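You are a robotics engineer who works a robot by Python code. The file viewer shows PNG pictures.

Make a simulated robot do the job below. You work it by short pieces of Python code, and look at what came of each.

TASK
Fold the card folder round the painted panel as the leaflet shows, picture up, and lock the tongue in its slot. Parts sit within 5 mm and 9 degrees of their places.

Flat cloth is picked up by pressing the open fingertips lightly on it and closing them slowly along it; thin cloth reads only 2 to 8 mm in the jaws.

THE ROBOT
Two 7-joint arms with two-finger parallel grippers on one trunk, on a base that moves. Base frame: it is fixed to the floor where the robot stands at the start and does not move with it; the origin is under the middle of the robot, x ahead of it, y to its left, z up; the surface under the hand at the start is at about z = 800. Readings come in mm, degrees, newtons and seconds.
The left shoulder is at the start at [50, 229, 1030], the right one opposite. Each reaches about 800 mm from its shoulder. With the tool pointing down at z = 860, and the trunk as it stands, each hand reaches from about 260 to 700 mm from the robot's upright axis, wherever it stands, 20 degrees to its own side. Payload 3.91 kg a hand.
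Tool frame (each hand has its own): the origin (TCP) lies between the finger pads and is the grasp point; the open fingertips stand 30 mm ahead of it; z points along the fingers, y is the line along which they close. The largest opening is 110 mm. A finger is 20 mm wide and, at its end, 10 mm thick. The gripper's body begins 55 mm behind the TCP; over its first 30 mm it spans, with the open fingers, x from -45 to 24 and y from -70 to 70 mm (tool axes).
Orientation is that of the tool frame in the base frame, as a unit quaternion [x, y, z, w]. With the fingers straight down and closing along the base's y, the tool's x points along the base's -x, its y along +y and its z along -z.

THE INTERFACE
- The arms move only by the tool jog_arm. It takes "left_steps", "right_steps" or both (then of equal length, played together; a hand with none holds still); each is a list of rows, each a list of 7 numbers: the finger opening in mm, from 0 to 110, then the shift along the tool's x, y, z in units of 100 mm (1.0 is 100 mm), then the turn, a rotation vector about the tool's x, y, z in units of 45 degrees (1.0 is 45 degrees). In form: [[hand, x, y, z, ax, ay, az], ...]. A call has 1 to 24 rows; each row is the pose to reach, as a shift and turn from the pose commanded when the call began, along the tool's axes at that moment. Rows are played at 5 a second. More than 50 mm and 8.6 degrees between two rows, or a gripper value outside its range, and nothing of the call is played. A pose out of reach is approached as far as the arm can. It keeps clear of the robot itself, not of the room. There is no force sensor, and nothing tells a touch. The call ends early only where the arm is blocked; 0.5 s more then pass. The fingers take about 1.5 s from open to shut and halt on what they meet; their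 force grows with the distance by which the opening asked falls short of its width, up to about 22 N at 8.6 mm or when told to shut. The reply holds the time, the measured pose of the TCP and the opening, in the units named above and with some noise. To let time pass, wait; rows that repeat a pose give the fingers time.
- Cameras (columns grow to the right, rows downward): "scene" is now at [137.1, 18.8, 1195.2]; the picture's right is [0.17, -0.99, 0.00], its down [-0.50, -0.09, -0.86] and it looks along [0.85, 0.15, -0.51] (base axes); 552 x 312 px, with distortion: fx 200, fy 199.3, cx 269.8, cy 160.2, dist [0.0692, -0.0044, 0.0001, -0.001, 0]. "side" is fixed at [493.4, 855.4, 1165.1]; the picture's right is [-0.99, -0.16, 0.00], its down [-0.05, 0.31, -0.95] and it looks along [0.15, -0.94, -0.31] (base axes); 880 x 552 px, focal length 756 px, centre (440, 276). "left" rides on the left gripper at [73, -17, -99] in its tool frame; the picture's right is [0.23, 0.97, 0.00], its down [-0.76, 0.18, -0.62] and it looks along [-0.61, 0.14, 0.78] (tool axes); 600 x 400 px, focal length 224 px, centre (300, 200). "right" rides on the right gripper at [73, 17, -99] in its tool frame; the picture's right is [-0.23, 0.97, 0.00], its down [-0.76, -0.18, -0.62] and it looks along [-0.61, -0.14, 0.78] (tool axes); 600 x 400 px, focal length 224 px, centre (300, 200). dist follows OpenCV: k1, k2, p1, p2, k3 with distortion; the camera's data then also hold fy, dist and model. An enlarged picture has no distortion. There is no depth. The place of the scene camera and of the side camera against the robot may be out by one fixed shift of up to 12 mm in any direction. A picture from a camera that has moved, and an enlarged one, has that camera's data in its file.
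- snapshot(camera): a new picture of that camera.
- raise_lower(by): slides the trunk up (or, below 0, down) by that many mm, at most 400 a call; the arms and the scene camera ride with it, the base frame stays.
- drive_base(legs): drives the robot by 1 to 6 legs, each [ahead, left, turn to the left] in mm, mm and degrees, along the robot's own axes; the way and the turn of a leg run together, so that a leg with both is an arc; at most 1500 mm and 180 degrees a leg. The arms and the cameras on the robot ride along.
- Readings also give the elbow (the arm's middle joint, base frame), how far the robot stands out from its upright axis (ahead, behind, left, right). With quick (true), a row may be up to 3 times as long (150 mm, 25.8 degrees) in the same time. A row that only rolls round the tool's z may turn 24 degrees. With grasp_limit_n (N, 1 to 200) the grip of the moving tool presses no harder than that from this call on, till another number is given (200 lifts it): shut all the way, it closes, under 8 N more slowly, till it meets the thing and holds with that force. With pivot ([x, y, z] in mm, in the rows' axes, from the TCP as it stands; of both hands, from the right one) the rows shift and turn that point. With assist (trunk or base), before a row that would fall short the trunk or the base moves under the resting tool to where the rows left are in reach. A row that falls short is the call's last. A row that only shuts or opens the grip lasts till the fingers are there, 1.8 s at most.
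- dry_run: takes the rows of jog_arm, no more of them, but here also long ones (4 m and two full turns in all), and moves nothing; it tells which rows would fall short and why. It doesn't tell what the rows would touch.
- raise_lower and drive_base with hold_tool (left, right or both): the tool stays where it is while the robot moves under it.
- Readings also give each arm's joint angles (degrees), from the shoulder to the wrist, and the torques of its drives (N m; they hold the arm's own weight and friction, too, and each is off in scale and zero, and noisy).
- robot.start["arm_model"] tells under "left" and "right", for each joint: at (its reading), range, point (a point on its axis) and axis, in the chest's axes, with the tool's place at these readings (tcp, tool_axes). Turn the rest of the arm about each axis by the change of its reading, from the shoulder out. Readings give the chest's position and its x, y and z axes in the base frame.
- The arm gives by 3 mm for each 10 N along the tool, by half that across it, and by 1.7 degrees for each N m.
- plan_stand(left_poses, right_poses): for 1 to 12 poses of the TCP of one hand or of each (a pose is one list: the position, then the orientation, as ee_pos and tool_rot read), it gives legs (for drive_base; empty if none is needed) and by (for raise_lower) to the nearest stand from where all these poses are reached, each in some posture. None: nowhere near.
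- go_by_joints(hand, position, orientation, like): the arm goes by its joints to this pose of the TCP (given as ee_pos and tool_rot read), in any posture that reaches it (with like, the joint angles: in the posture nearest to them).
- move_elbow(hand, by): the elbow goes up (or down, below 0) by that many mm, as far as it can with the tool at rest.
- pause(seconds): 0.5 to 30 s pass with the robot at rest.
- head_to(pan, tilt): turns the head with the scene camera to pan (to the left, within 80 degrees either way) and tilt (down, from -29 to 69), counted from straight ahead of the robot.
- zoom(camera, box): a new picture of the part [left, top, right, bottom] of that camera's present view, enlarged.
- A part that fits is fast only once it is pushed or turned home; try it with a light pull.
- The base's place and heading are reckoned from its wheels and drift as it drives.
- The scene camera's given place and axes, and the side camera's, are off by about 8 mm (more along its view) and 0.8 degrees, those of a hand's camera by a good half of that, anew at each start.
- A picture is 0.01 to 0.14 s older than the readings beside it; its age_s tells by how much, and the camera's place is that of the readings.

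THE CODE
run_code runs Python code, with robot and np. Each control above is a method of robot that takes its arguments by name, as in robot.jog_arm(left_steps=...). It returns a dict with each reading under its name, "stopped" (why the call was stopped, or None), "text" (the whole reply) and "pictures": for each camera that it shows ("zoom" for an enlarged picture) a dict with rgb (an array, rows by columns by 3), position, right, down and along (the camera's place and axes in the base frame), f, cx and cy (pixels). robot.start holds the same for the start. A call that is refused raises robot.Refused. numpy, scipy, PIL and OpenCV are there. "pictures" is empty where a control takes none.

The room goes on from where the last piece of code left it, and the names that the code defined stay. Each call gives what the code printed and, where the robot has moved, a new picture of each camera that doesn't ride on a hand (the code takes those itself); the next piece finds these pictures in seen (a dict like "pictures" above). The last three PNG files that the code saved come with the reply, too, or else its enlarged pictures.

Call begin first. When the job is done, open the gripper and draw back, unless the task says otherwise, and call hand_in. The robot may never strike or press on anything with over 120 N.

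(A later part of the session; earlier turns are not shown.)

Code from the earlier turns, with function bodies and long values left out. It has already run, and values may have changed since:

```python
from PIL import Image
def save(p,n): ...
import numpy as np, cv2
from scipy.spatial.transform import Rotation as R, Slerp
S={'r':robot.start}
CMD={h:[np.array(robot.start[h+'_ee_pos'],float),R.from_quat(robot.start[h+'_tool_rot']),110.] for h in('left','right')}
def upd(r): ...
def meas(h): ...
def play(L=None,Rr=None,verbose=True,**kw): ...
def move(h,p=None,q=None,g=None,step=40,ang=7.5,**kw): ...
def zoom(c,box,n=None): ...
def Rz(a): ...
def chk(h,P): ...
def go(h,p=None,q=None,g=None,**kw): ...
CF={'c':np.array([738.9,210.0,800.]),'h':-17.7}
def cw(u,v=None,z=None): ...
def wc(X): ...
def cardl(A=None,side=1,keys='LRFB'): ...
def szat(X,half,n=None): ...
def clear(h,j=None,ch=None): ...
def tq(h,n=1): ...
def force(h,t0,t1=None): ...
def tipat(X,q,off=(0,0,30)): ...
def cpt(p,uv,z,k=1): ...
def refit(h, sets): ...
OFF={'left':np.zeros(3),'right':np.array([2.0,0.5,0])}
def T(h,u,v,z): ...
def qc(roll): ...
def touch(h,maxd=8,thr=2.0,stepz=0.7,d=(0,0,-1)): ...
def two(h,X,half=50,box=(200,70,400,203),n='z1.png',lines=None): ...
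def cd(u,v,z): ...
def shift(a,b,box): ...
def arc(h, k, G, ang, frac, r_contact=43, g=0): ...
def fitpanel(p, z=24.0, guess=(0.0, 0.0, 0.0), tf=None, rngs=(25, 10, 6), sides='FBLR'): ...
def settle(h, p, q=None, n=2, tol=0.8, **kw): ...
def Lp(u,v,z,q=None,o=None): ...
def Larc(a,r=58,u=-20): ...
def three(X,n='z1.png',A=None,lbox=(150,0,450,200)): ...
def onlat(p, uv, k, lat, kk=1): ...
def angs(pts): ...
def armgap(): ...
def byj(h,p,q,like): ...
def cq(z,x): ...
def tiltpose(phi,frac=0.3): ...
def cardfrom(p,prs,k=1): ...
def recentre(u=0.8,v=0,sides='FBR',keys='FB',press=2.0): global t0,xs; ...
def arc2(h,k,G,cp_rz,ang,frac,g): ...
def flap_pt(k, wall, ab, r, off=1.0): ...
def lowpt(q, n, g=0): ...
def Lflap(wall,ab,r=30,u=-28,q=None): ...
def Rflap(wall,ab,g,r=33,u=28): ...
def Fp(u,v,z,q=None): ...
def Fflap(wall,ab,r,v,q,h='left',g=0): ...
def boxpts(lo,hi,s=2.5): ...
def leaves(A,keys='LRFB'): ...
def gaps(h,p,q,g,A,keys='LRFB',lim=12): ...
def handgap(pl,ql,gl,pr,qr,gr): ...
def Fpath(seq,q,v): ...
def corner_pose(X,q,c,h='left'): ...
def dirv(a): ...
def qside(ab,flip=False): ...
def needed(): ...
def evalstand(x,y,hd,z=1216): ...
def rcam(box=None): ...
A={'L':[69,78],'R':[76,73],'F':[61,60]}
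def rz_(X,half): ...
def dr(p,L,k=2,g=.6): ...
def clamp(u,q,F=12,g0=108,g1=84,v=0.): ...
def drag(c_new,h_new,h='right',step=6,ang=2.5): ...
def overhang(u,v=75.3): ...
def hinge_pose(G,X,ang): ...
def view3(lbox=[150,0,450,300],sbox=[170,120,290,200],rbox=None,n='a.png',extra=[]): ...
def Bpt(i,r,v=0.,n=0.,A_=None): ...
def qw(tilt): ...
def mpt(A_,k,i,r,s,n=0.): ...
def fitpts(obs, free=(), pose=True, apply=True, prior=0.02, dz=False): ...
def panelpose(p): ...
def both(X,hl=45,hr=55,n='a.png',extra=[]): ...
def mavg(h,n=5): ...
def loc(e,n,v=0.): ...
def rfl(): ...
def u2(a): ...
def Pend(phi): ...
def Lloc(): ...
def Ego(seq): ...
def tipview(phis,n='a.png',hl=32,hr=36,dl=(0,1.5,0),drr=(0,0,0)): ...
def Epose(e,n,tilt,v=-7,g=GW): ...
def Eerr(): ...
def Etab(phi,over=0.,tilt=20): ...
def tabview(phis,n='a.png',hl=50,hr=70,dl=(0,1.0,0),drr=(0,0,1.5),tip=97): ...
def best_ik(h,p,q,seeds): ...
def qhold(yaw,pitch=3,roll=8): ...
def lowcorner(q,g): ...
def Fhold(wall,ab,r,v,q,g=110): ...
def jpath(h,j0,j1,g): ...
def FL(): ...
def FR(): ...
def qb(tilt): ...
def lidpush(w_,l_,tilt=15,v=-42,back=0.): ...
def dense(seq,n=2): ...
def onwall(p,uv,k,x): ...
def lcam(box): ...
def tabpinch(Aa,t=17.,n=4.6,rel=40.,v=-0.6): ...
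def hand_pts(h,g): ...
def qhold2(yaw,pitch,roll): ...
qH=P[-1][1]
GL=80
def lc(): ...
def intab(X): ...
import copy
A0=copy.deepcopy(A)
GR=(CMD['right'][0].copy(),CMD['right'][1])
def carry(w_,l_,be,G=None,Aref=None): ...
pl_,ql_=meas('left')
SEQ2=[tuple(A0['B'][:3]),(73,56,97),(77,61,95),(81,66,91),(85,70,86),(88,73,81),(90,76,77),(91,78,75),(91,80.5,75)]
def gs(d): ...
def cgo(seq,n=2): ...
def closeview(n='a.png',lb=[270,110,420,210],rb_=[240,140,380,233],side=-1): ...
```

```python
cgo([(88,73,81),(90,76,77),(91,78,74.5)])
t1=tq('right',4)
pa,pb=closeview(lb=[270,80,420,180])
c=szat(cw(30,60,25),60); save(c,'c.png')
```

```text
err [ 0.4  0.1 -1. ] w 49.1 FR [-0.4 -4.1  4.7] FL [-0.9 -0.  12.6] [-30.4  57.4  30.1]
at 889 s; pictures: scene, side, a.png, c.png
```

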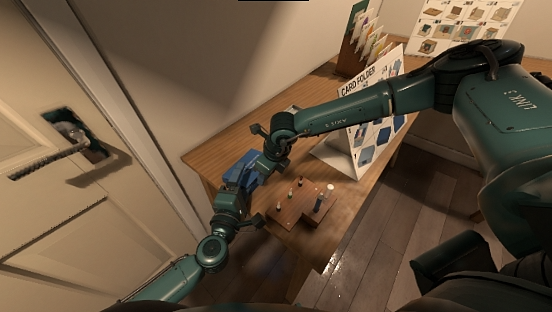

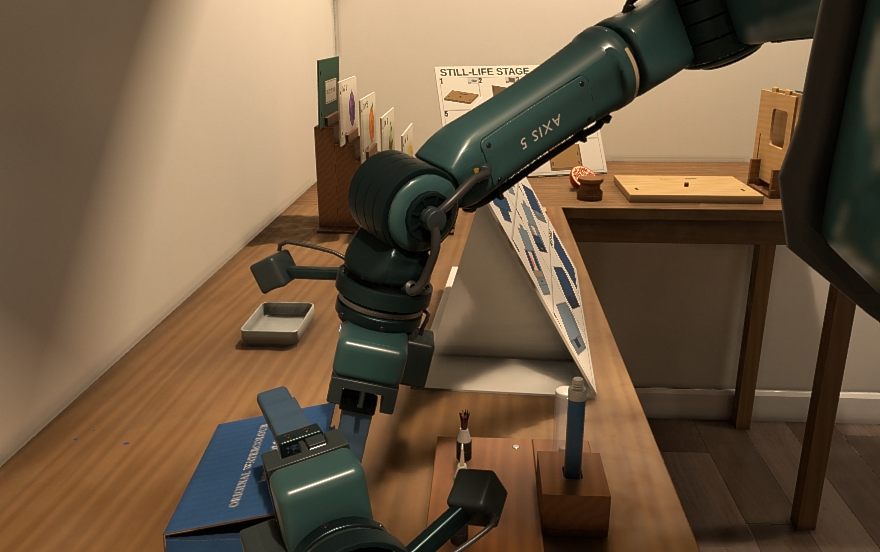

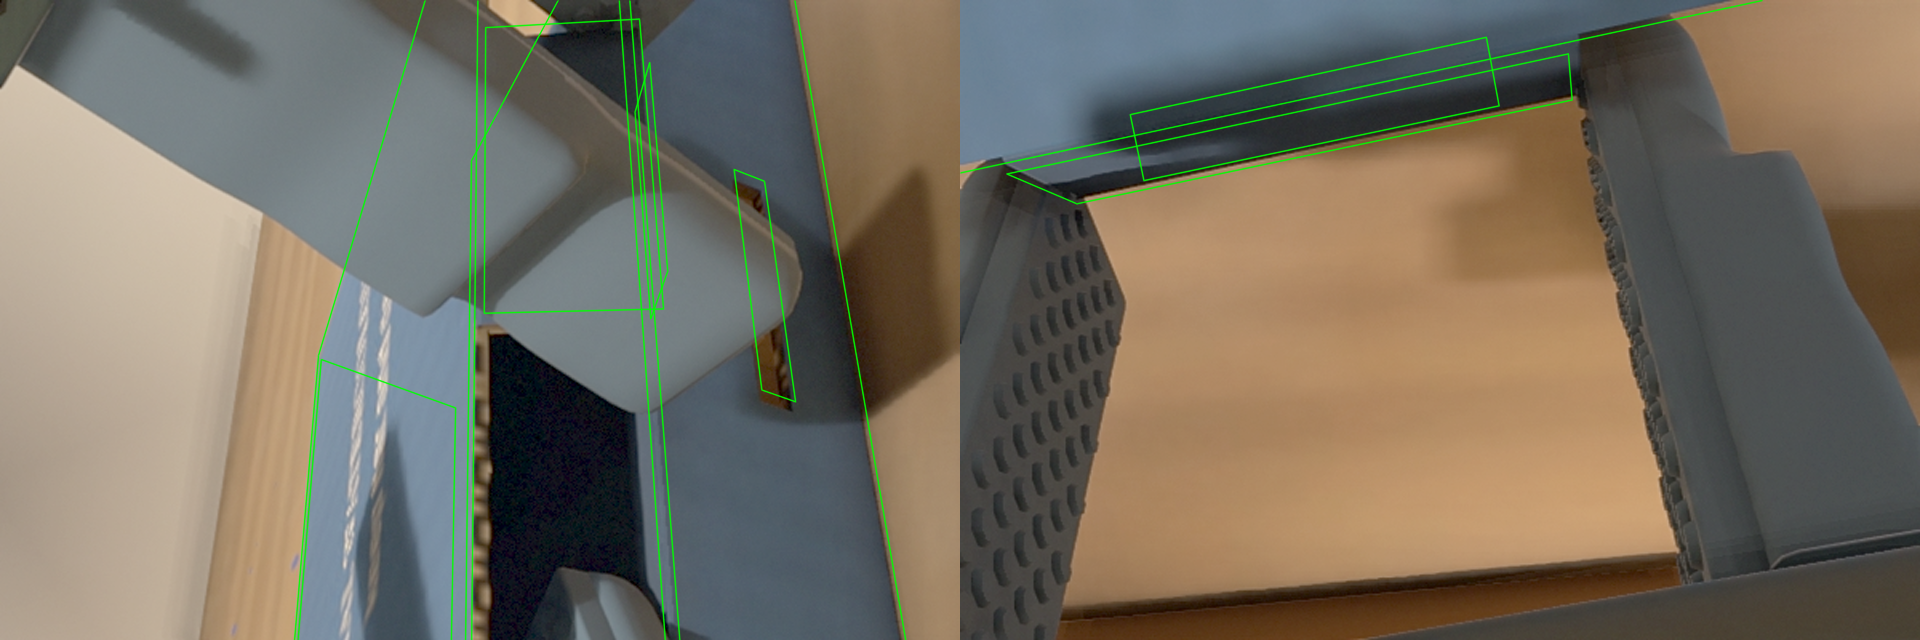

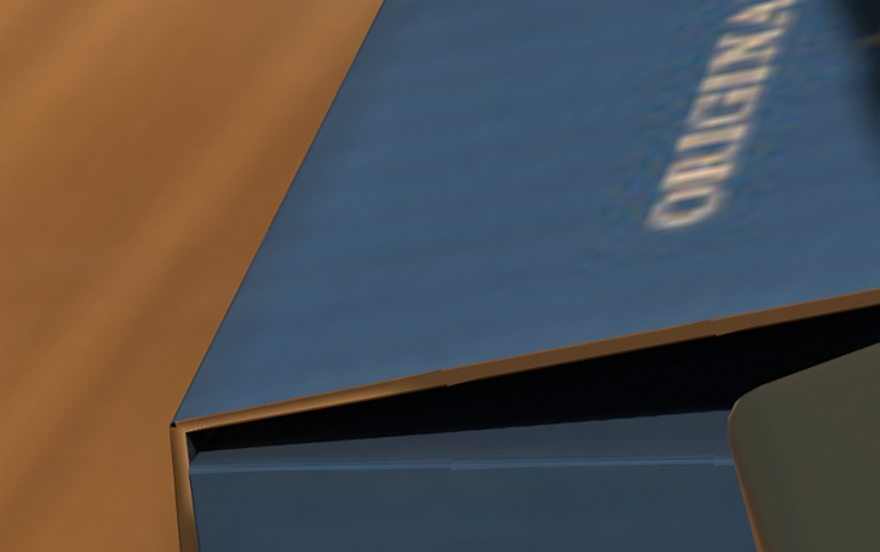

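```python
def dFR(): return Rz(-CF['h']).apply(force('right',t1,tq('right',4))).round(1)
for l_ in(79,80,81):
    p,q=carry(91,l_,74.5); play(None,[(p+cd(-0.5,0,0),q,36)],verbose=False); A['B']=[91,l_,74.5,97]
    print(l_,'err',Rz(-CF['h']).apply(meas('right')[0]-CMD['right'][0]).round(1),'dF',dFR(),'FL',FL())
pa,pb=closeview(lb=[300,80,420,160])
s_=zoom('scene',[235,155,285,195]); save(s_,'c.png')
```

```text
79 err [-0.7  0.3  0.8] dF [ 1.9  0.4 -0.7] FL [-1.4  0.1 13. ]
80 err [-0.5  0.9  0.7] dF [ 0.9  0.3 -0.5] FL [-0.7 -0.1 12.9]
81 err [-0.2  0.9  0.4] dF [-0.7 -1.3  0.3] FL [-0.6 -0.5 12.5]
at 902 s; pictures: scene, side, a.png, c.png
```

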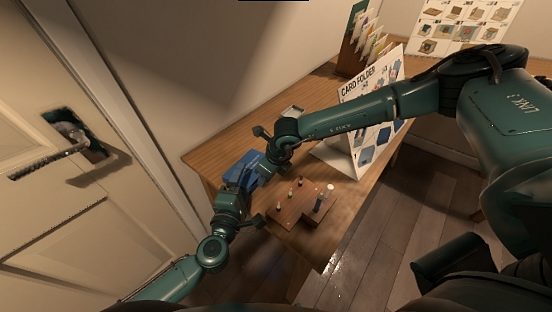

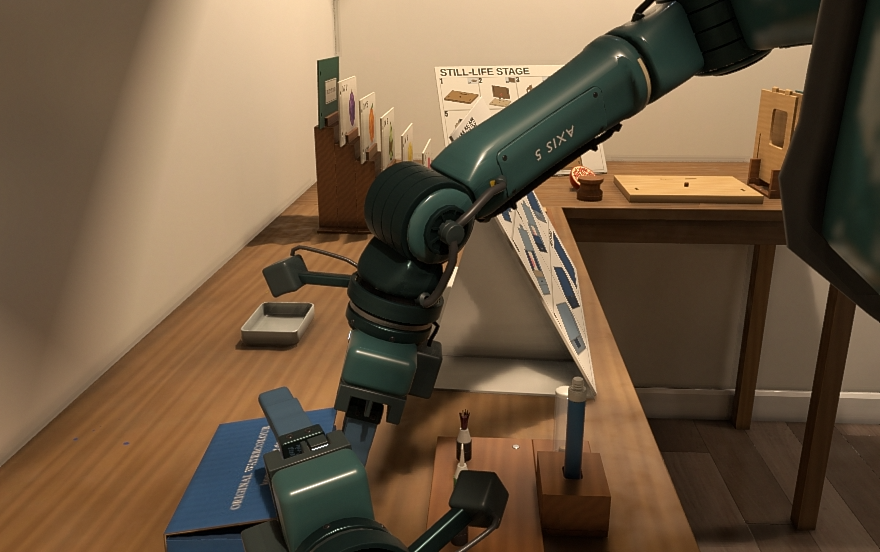

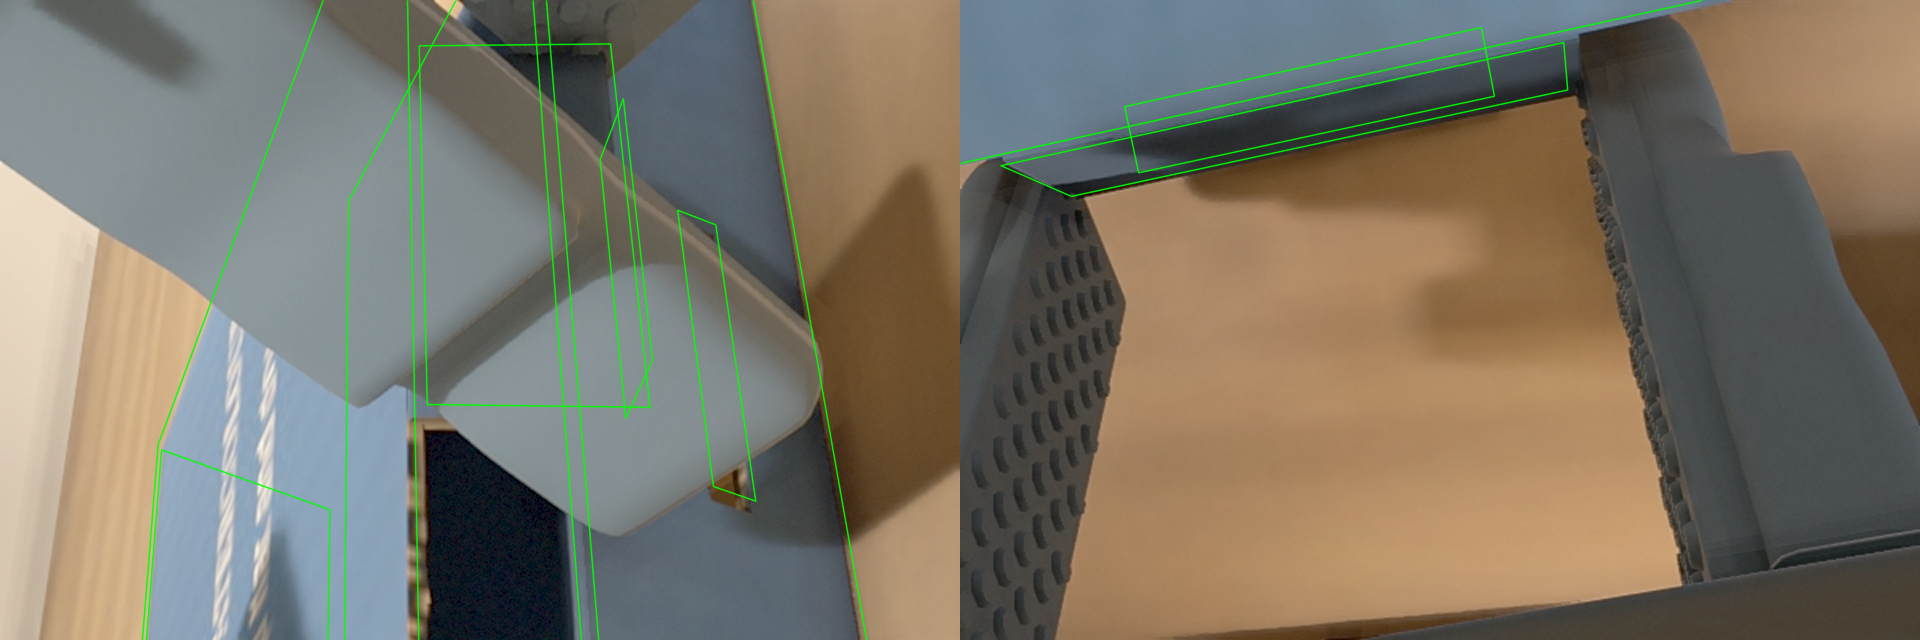

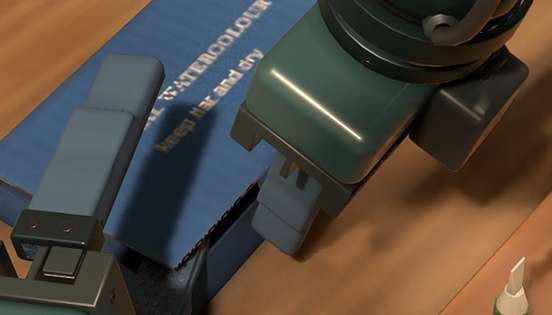

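```python
print(clear('right'))
move('left',CMD['left'][0]+[0,0,2],verbose=False); print(FL(),lc())
move('left',CMD['left'][0]+[0,0,1.5],verbose=False); print(FL(),lc(),dFR())
c0=CMD['left'][0].copy()
for seq in([(3,0),(6,0.2),(9,0.5)],[(12,1),(15,1.5),(18,2),(22,2.5)],[(30,3),(40,3)]):
    play([(c0+cd(0,dv,dz),qH,GL) for dv,dz in seq],verbose=False)
    print(seq[-1],'FL',FL(),lc(),'dFR',dFR(),'err',Rz(-CF['h']).apply(meas('right')[0]-CMD['right'][0]).round(1),S['r']['right_gripper_width'])
A['F']=[86,80]
pa,pb=closeview(lb=[280,70,440,177])
```

```text
{'upper': 194, 'fore': 121, 'wrist': 154, 'body': 141, 'cam': 205, 'camz': 948, 'elbow': array([ 372.,  176., 1173.])}
[-0.9 -0.6  7.5] [-30.8  56.8  30.1]
[ 1.2 -3.2  6. ] [-30.   57.1  29.8] [-0.7  1.1 -0.1]
(9, 0.5) FL [ 0.5 -8.2  5. ] [-31.9  63.2  30.9] dFR [-0.3  4.7  0.3] err [-0.2  2.2  1.3] 49.1
(22, 2.5) FL [ 0.4 -5.5  2.7] [-30.7  79.3  30.3] dFR [-0.6  4.1  0.7] err [-0.2  1.7  1.3] 49.1
(40, 3) FL [ 0.9 -5.4 -0.5] [-30.2  97.9  29.9] dFR [-0.6  1.3  0.5] err [-0.8  1.3 -0.1] 49.1
at 918 s; pictures: scene, side, a.png
```

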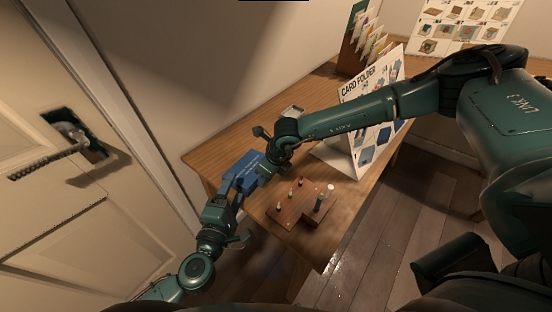

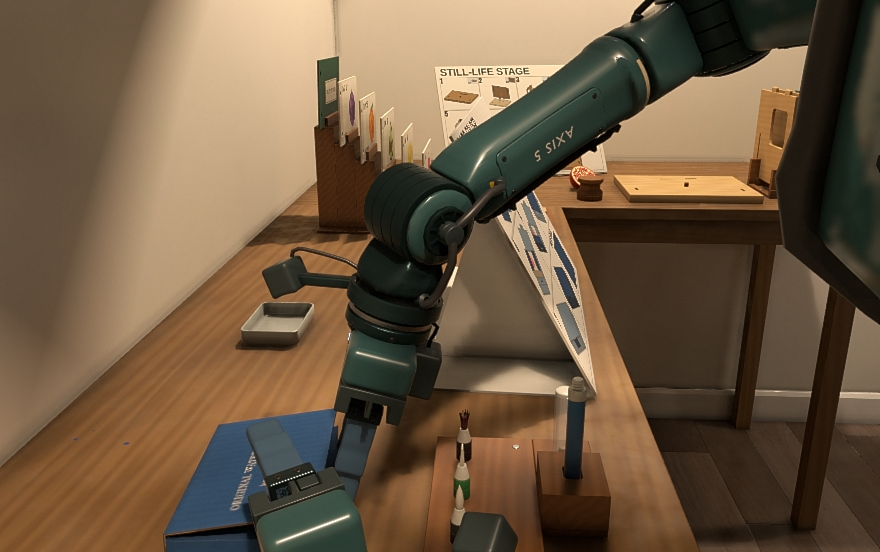

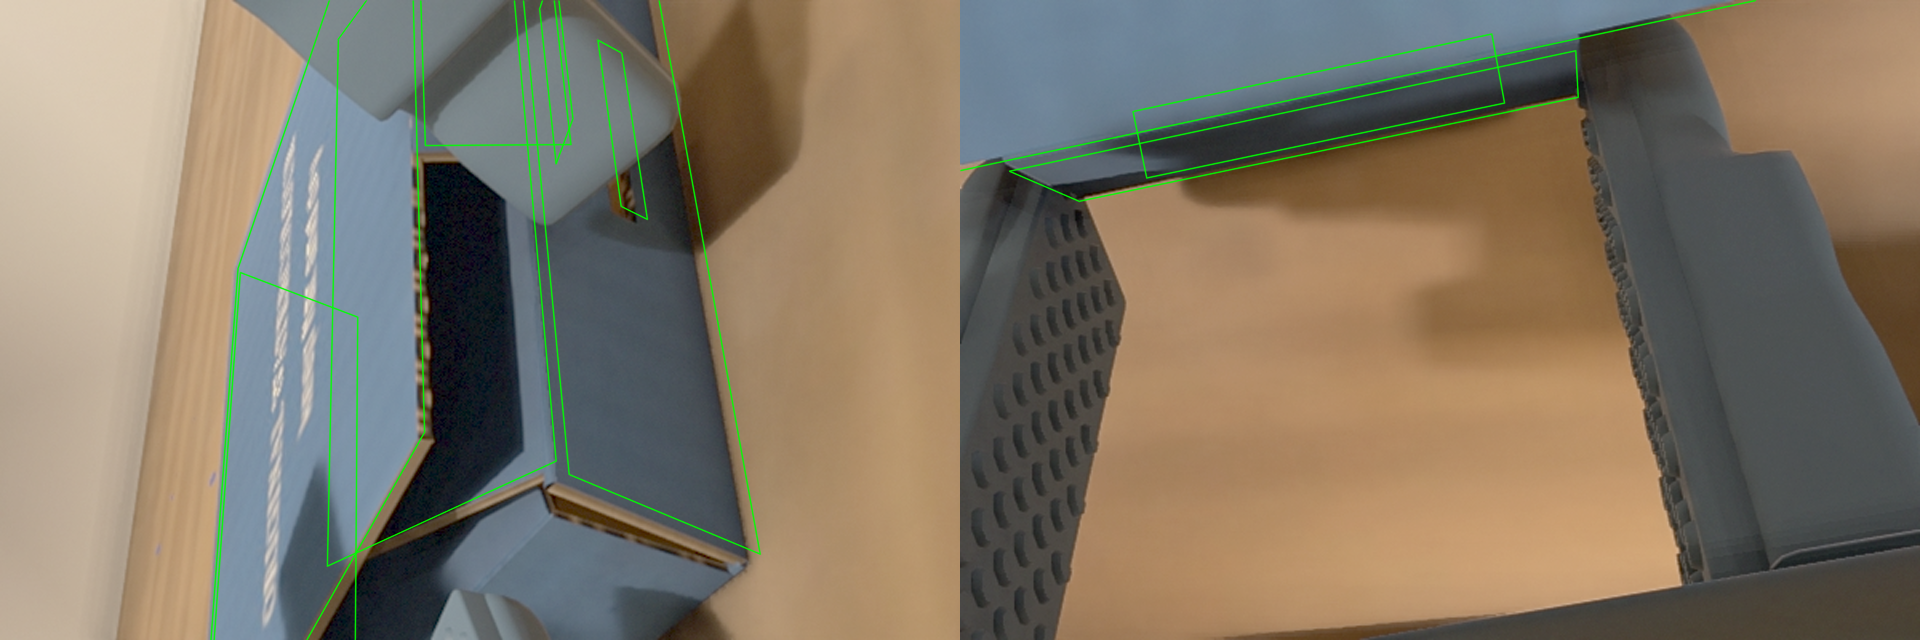

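```python
for l_,be in((83,74.5),(85,75),(87,75.5),(88,76)):
    p,q=carry(91,l_,be); play(None,[(p+cd(-0.3,0.6,0),q,36)],verbose=False); A['B']=[91,l_,be,97]
    print(l_,'err',Rz(-CF['h']).apply(meas('right')[0]-CMD['right'][0]).round(1),'dF',dFR(),S['r']['right_gripper_width'])
A['F']=[90,89]
print(clear('right'))
pa,pb=closeview(lb=[290,80,440,180])
```

```text
83 err [ 0.4 -0.2  0.3] dF [-0.2  1.6  1.8] 49.1
85 err [-0.8 -0.5  1.1] dF [-1.8  1.5  2.4] 49.1
87 err [0.1 0.2 0.4] dF [ 0.5  1.3 -0.2] 49.1
88 err [-1.7 -0.3  1. ] dF [-1.  -0.2  2.3] 49.1
{'upper': 202, 'fore': 121, 'wrist': 148, 'body': 137, 'cam': 194, 'camz': 938, 'elbow': array([ 351.,  167., 1157.])}
at 927 s; pictures: scene, side, a.png
```

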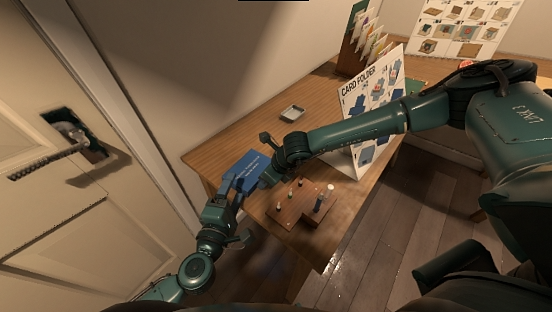

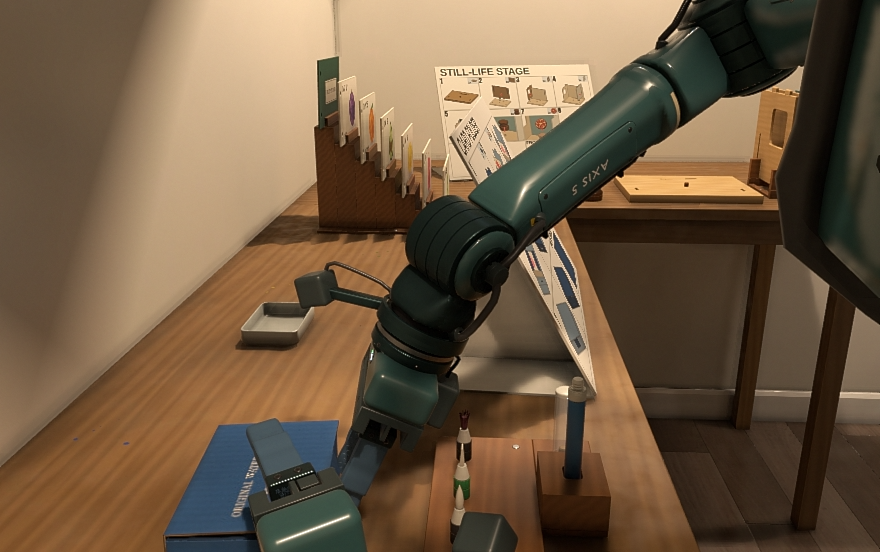

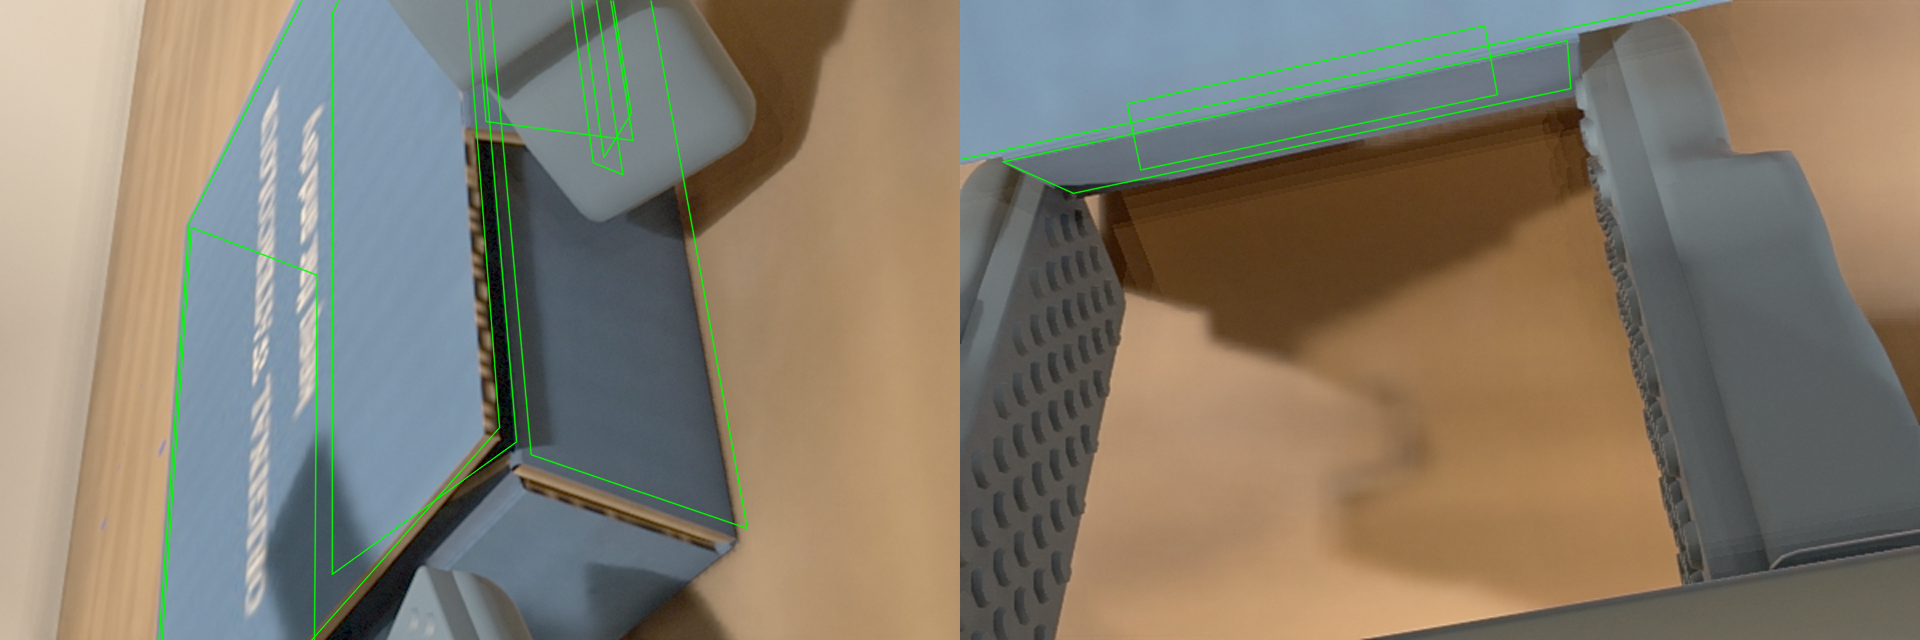

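```python
qP=qhold2(22,22,0)
def Lpress(u,v,z): return cw(u,v,z)-qP.apply([0,-np.sign(qP.apply([0,1,0])[2])*9.3,29])
pr_,qr_=meas('right')
print(handgap(Lpress(-28,42,33),qP,0,pr_,qr_,70),gs(gaps('left',Lpress(-28,42,34.5),qP,0,A,'FBL',4)))
go('left',CMD['left'][0]+cd(0,10,20),step=10,verbose=False)
go('left',Lpress(-34,100,62),qP,g=0,step=15,verbose=False); move('left',g=0,verbose=False)
go('left',Lpress(-28,42,42),qP,step=12)
t1=tq('right',4)
tl0=touch('left',maxd=18,thr=6.5,stepz=1.5)
print('dFR',dFR(),'err',Rz(-CF['h']).apply(meas('right')[0]-CMD['right'][0]).round(1))
A['B']=[91,89.3,76,97]
pa,pb=closeview(lb=[240,100,440,233])
```

```text
(np.float64(9.3), 'cam', 'body') {'f+:F1': 2.2, 'f+:B1': -1.0}
left at [662.7 413.2 863.2] err [-0.88 -0.02  2.01] 0.4 deg w 0.0
   elbow [606.5, 856.4, 962.5] j [39.9, 11.6, -83.5, 92.4, 159.4, 45.1, -19.0]
  cmd z 30.0 meas z 31.3 F [-0.4   1.03  0.44]
  cmd z 28.5 meas z 29.2 F [-0.49  1.35  0.64]
  cmd z 27.0 meas z 28.5 F [-0.23  0.81  0.38]
  cmd z 25.5 meas z 26.3 F [-0.21  0.74  0.43]
  cmd z 24.0 meas z 24.9 F [-0.23  1.14  1.49]
  cmd z 22.5 meas z 24.8 F [-0.19  1.12  3.2 ]
  cmd z 21.0 meas z 23.4 F [-0.38  1.91  5.23]
  cmd z 19.5 meas z 22.9 F [-0.57  2.44  6.85]
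dFR [-0.4 -1.3 -5.2] err [-0.6 -0.3  0.6]
at 943 s; pictures: scene, side, a.png
```

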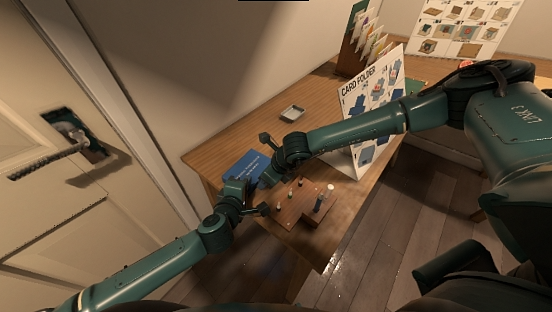

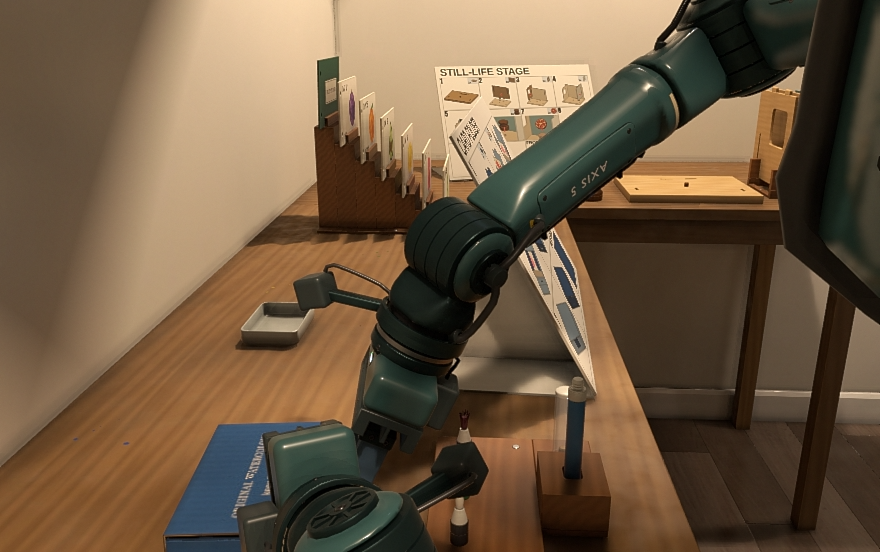

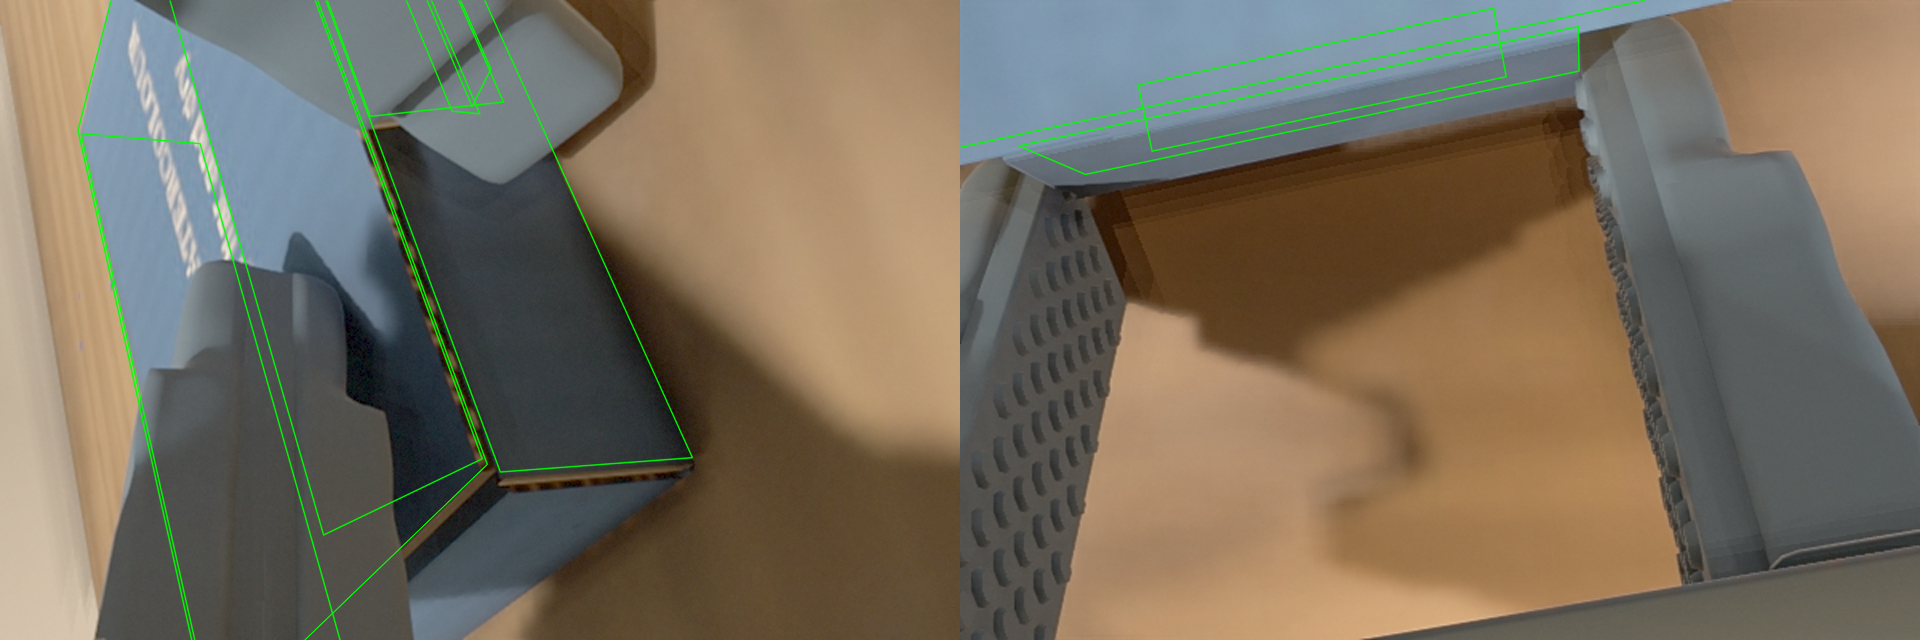

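```python
move('right',CMD['right'][0]+[0,0,-1.2],verbose=False)
move('right',g=52,verbose=False); move('right',g=60,verbose=False); upd(robot.pause(seconds=0.6))
print('FL',FL())
A['B']=[91,89.3,90,97]
pa,pb=closeview(lb=[240,100,440,233],n='b.png')
p,q=CMD['right'][:2]
go('right',p+cd(-6,-1,8),step=5,verbose=False)
go('right',p+cd(-10,-30,60),step=15)
print(handgap(*meas('left'),0,*meas('right'),60),clear('right'),'FL',FL())
pa=lcam([280,90,400,170]); Image.fromarray(dr(pa,[],2,.5)).save('a.png')
```

```text
FL [0.2 0.4 4.7]
right at [635.6 312.6 899.2] err [0.3  0.12 1.86] 0.4 deg w 59.7
   elbow [317.3, 155.2, 1188.8] j [88.5, 59.4, -113.5, 112.1, -114.1, 44.9, 31.5]
(np.float64(44.3), 'f-', 'f-') {'upper': 247, 'fore': 117, 'wrist': 120, 'body': 95, 'cam': 151, 'camz': 997, 'elbow': array([ 316.,  156., 1189.])} FL [0.3 0.  4.4]
at 951 s; pictures: scene, side, b.png, a.png
```

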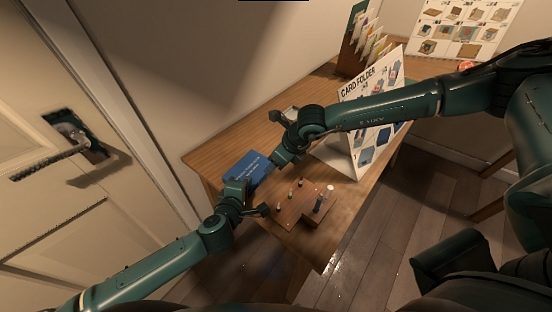

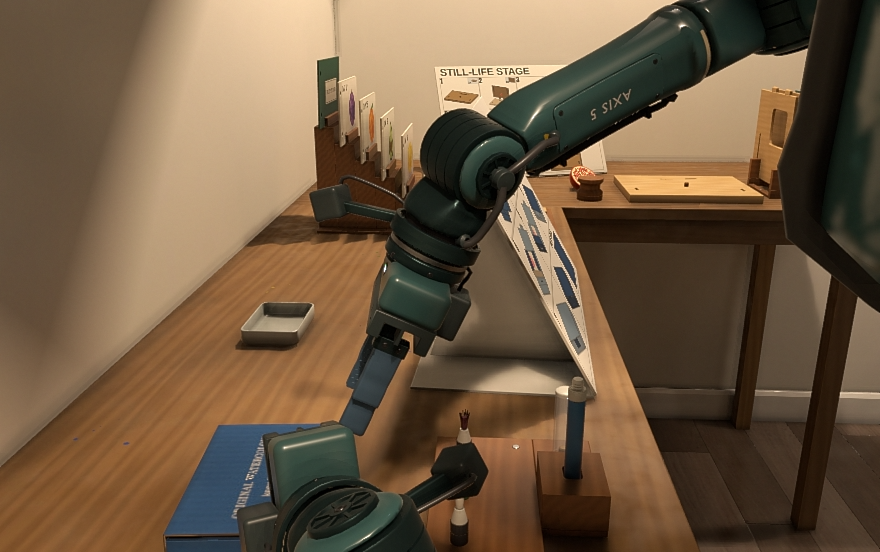

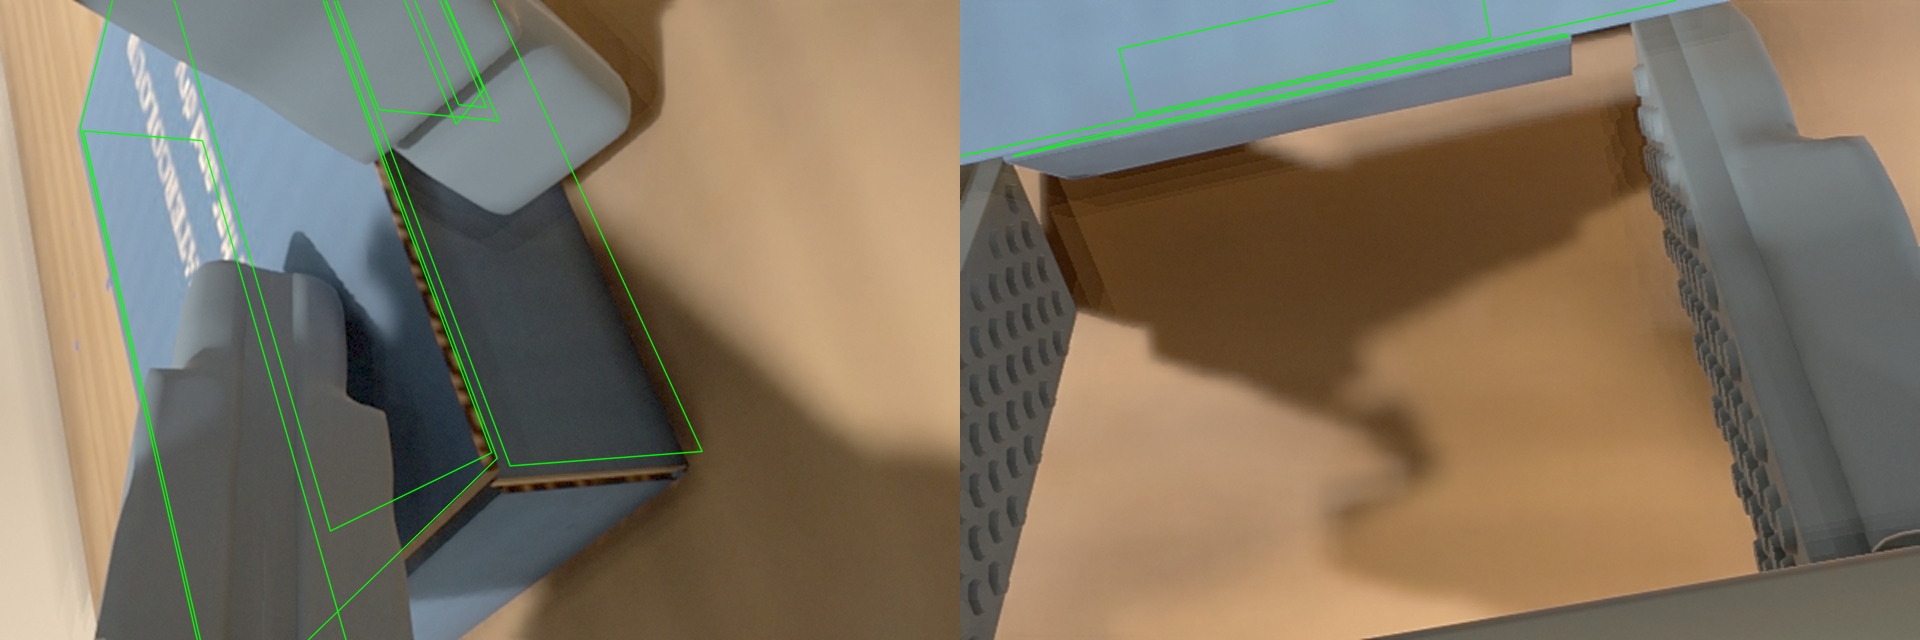

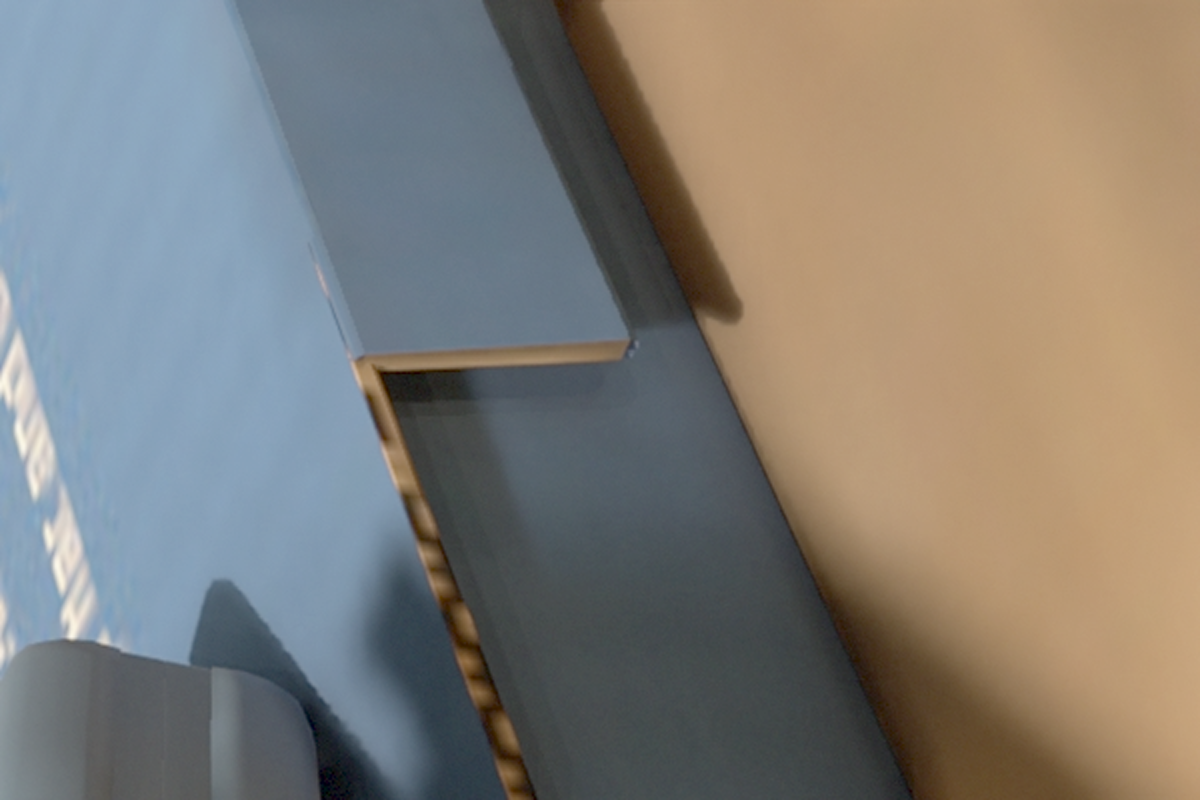

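```python
for i in range(3):
    move('left',CMD['left'][0]+[0,0,-1.5],verbose=False); print(FL())
pa=lcam([280,90,400,170]); Image.fromarray(dr(pa,[],2,.5)).save('a.png')
pb=rz_(cw(-55,0,25),60); Image.fromarray(dr(pb,cardl(A,side=-1,keys='B'),2,.5)).save('b.png')
```

```text
[0.1 1.7 6.8]
[0.3 2.3 8.6]
[ 0.2  2.8 10.2]
at 955 s; pictures: scene, side, a.png, b.png
```

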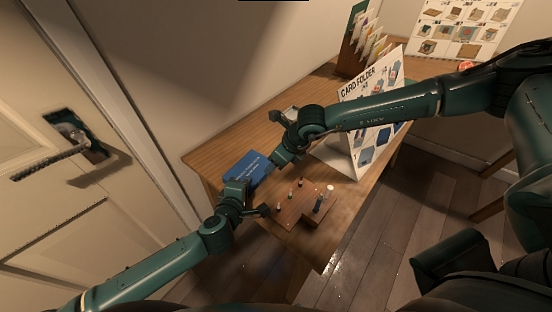

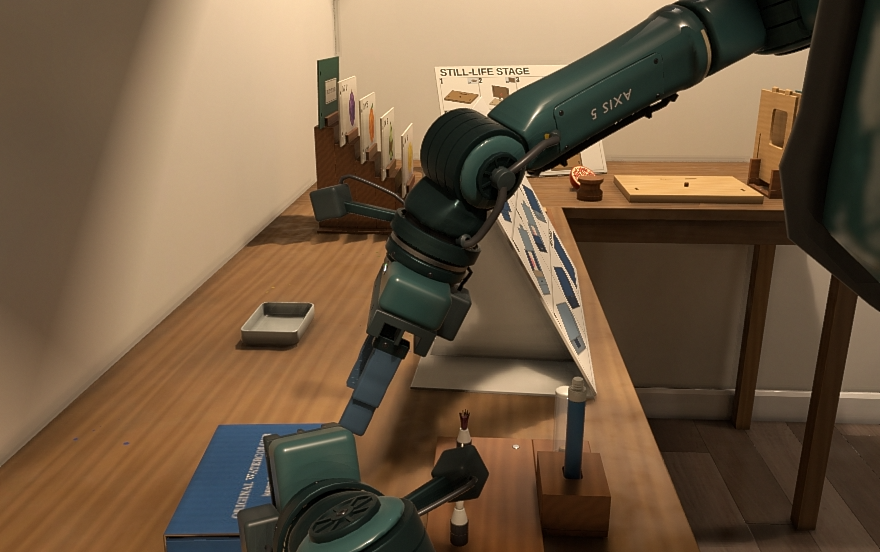

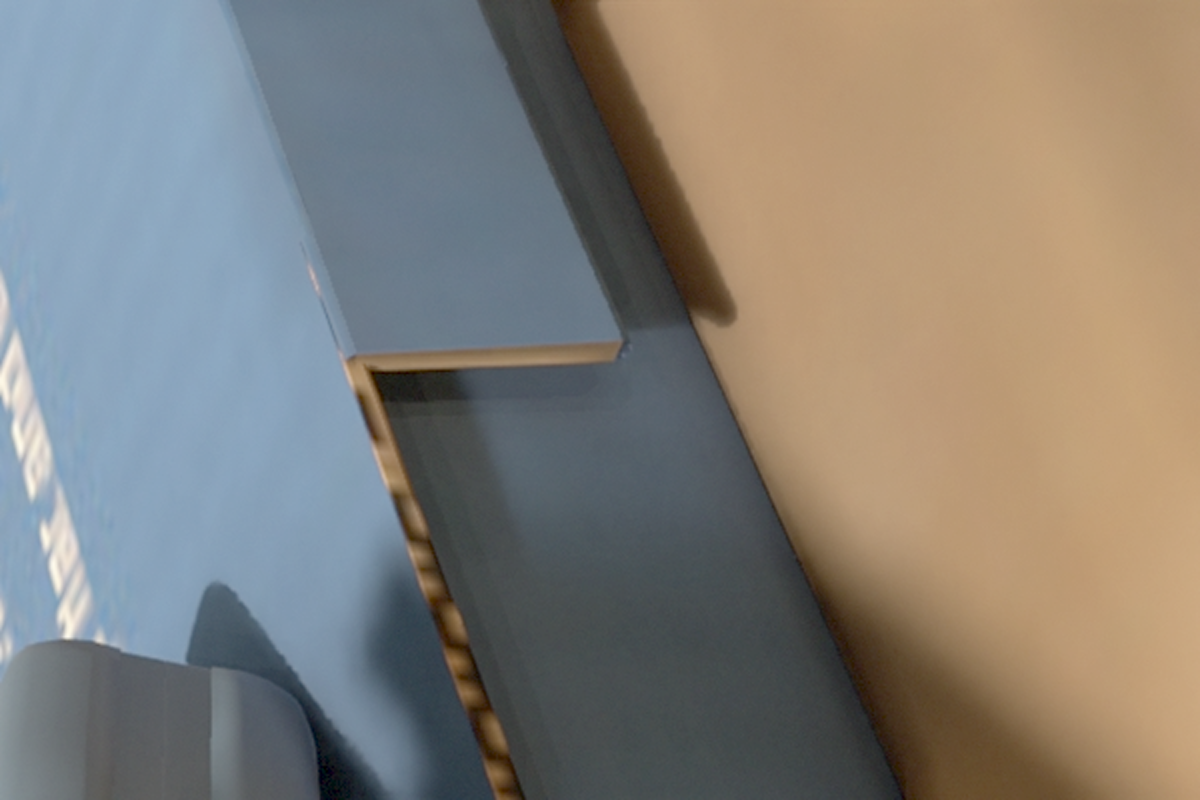

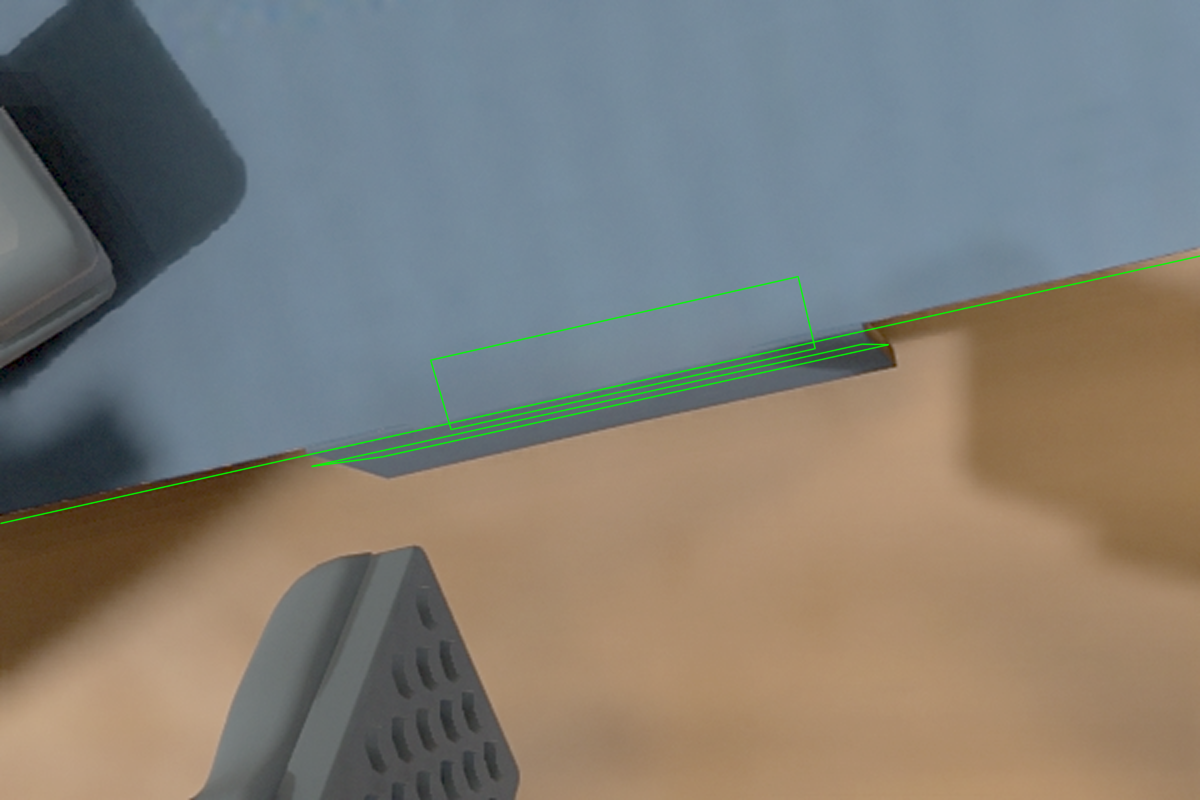

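```python
qR=qb(8)
go('right',tipat(T('right',-33,-40,60),qR),qR,g=0,step=12,verbose=False); move('right',g=0,verbose=False)
print(handgap(*meas('left'),0,tipat(T('right',-33,-40,33),qR),qR,0))
settle('right',tipat(T('right',-33,-40,40),qR),step=10)
t0=touch('right',maxd=16,thr=7,stepz=1.3)
go('left',CMD['left'][0]+[0,0,14],step=4,verbose=False)
go('left',CMD['left'][0]+cd(-10,70,10),step=20)
print(FR(),clear('right'))
# camera pose wanted: on the wall's plane, low, looking along -v
for yaw,pitch in[(-25,0),(-15,0),(0,0),(10,0),(22,0)]:
    q=qhold2(yaw,pitch,0); cam=q.apply([73,-17,-99]); p=cw(-62,190,25)-cam
    print(yaw,'tip',wc(p+q.apply([0,0,30])).round(),best_ik('left',p,q,[S['r']['left_joint angles']]),gs(gaps('left',p,q,0,A,'FBL',20)))
```

```text
(np.float64(47.5), 'body', 'body')
right settled [1.06 0.01 1.01]
  cmd z 37.1 meas z 38.5 F [ 0.22  0.39 -0.42]
  cmd z 35.8 meas z 36.4 F [-0.05  0.37  0.02]
  cmd z 34.5 meas z 33.9 F [-0.39  0.44  0.58]
  cmd z 33.2 meas z 33.5 F [ 0.29  0.6  -0.36]
  cmd z 31.9 meas z 33.7 F [-1.18  0.48  2.66]
  cmd z 30.6 meas z 33.6 F [-2.39  0.71  5.18]
  cmd z 29.3 meas z 33.6 F [-2.02  0.96  5.25]
  cmd z 28.0 meas z 33.5 F [-2.86  0.19  8.82]
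left at [640.7 479.9 868.8] err [ 0.16 -0.17  0.11] 0.2 deg w 0.0
   elbow [601.4, 923.3, 961.8] j [35.7, 23.0, -84.3, 107.7, 156.5, 48.9, -19.1]
[-1.   1.   8.4] {'upper': 169, 'fore': 93, 'wrist': 136, 'body': 129, 'cam': 214, 'camz': 948, 'elbow': array([ 411.,  196., 1181.])}
-25 tip [-50.  42.   8.] [(np.float64(0.0), [37.0, 7.0, -72.0, 50.0, 162.0, -45.0, -39.0])] {'f+:F0': -0.8, 'f+:B2': 16.9, 'f+:L0': -1.0, 'f+:L1': 19.0, 'f+:table': -12.0, 'f-:F0': -0.8, 'f-:F1': 4.7, 'f-:B1': 6.8, 'f-:B2': 16.1, 'f-:B3': 19.8, 'f-:L0': -1.0, 'f-:L1': 3.0, 'f-:table': 8.0, 'body:table': -62.0, 'cam:table': 0.0}
-15 tip [-25.  47.   8.] [(np.float64(0.0), [32.0, 10.0, -66.0, 57.0, 162.0, -36.0, -42.0])] {'f+:F0': 15.6, 'f+:L0': -1.0, 'f+:L1': 19.0, 'f+:table': -12.0, 'f-:F0': 15.6, 'f-:F1': 9.3, 'f-:B1': 6.9, 'f-:L0': -1.0, 'f-:L1': 3.0, 'f-:table': 8.0, 'body:table': -62.0, 'cam:table': 0.0}
0 tip [11. 61.  8.] [(np.float64(0.1), [50.0, 15.0, -107.0, 65.0, 73.0, 38.0, 80.0])] {'f+:L0': -1.0, 'f+:L1': 19.0, 'f+:table': -12.0, 'f-:F1': 16.0, 'f-:B1': 13.0, 'f-:L0': -0.9, 'f-:L1': 9.0, 'f-:table': 8.0, 'body:table': -62.0, 'cam:table': 0.0}
10 tip [32. 76.  8.] [(np.float64(0.1), [45.0, 18.0, -100.0, 70.0, 84.0, 37.0, 64.0])] {'f+:B0': 8.1, 'f+:L0': -0.9, 'f+:L1': 19.0, 'f+:table': -12.0, 'f-:B0': 8.0, 'f-:B1': 13.1, 'f-:L0': -1.0, 'f-:L1': 9.0, 'f-:table': 8.0, 'body:table': -62.0, 'cam:table': 0.0}
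22 tip [54. 98.  8.] [(np.float64(0.0), [45.0, 19.0, -102.0, 75.0, 103.0, 47.0, 48.0])] {'f+:B0': 18.7, 'f+:L0': 17.9, 'f+:table': -12.0, 'f-:B0': 18.7, 'f-:L0': 17.7, 'f-:table': 8.0, 'body:table': -62.0, 'cam:table': 0.0}
at 971 s; pictures: scene, side
```

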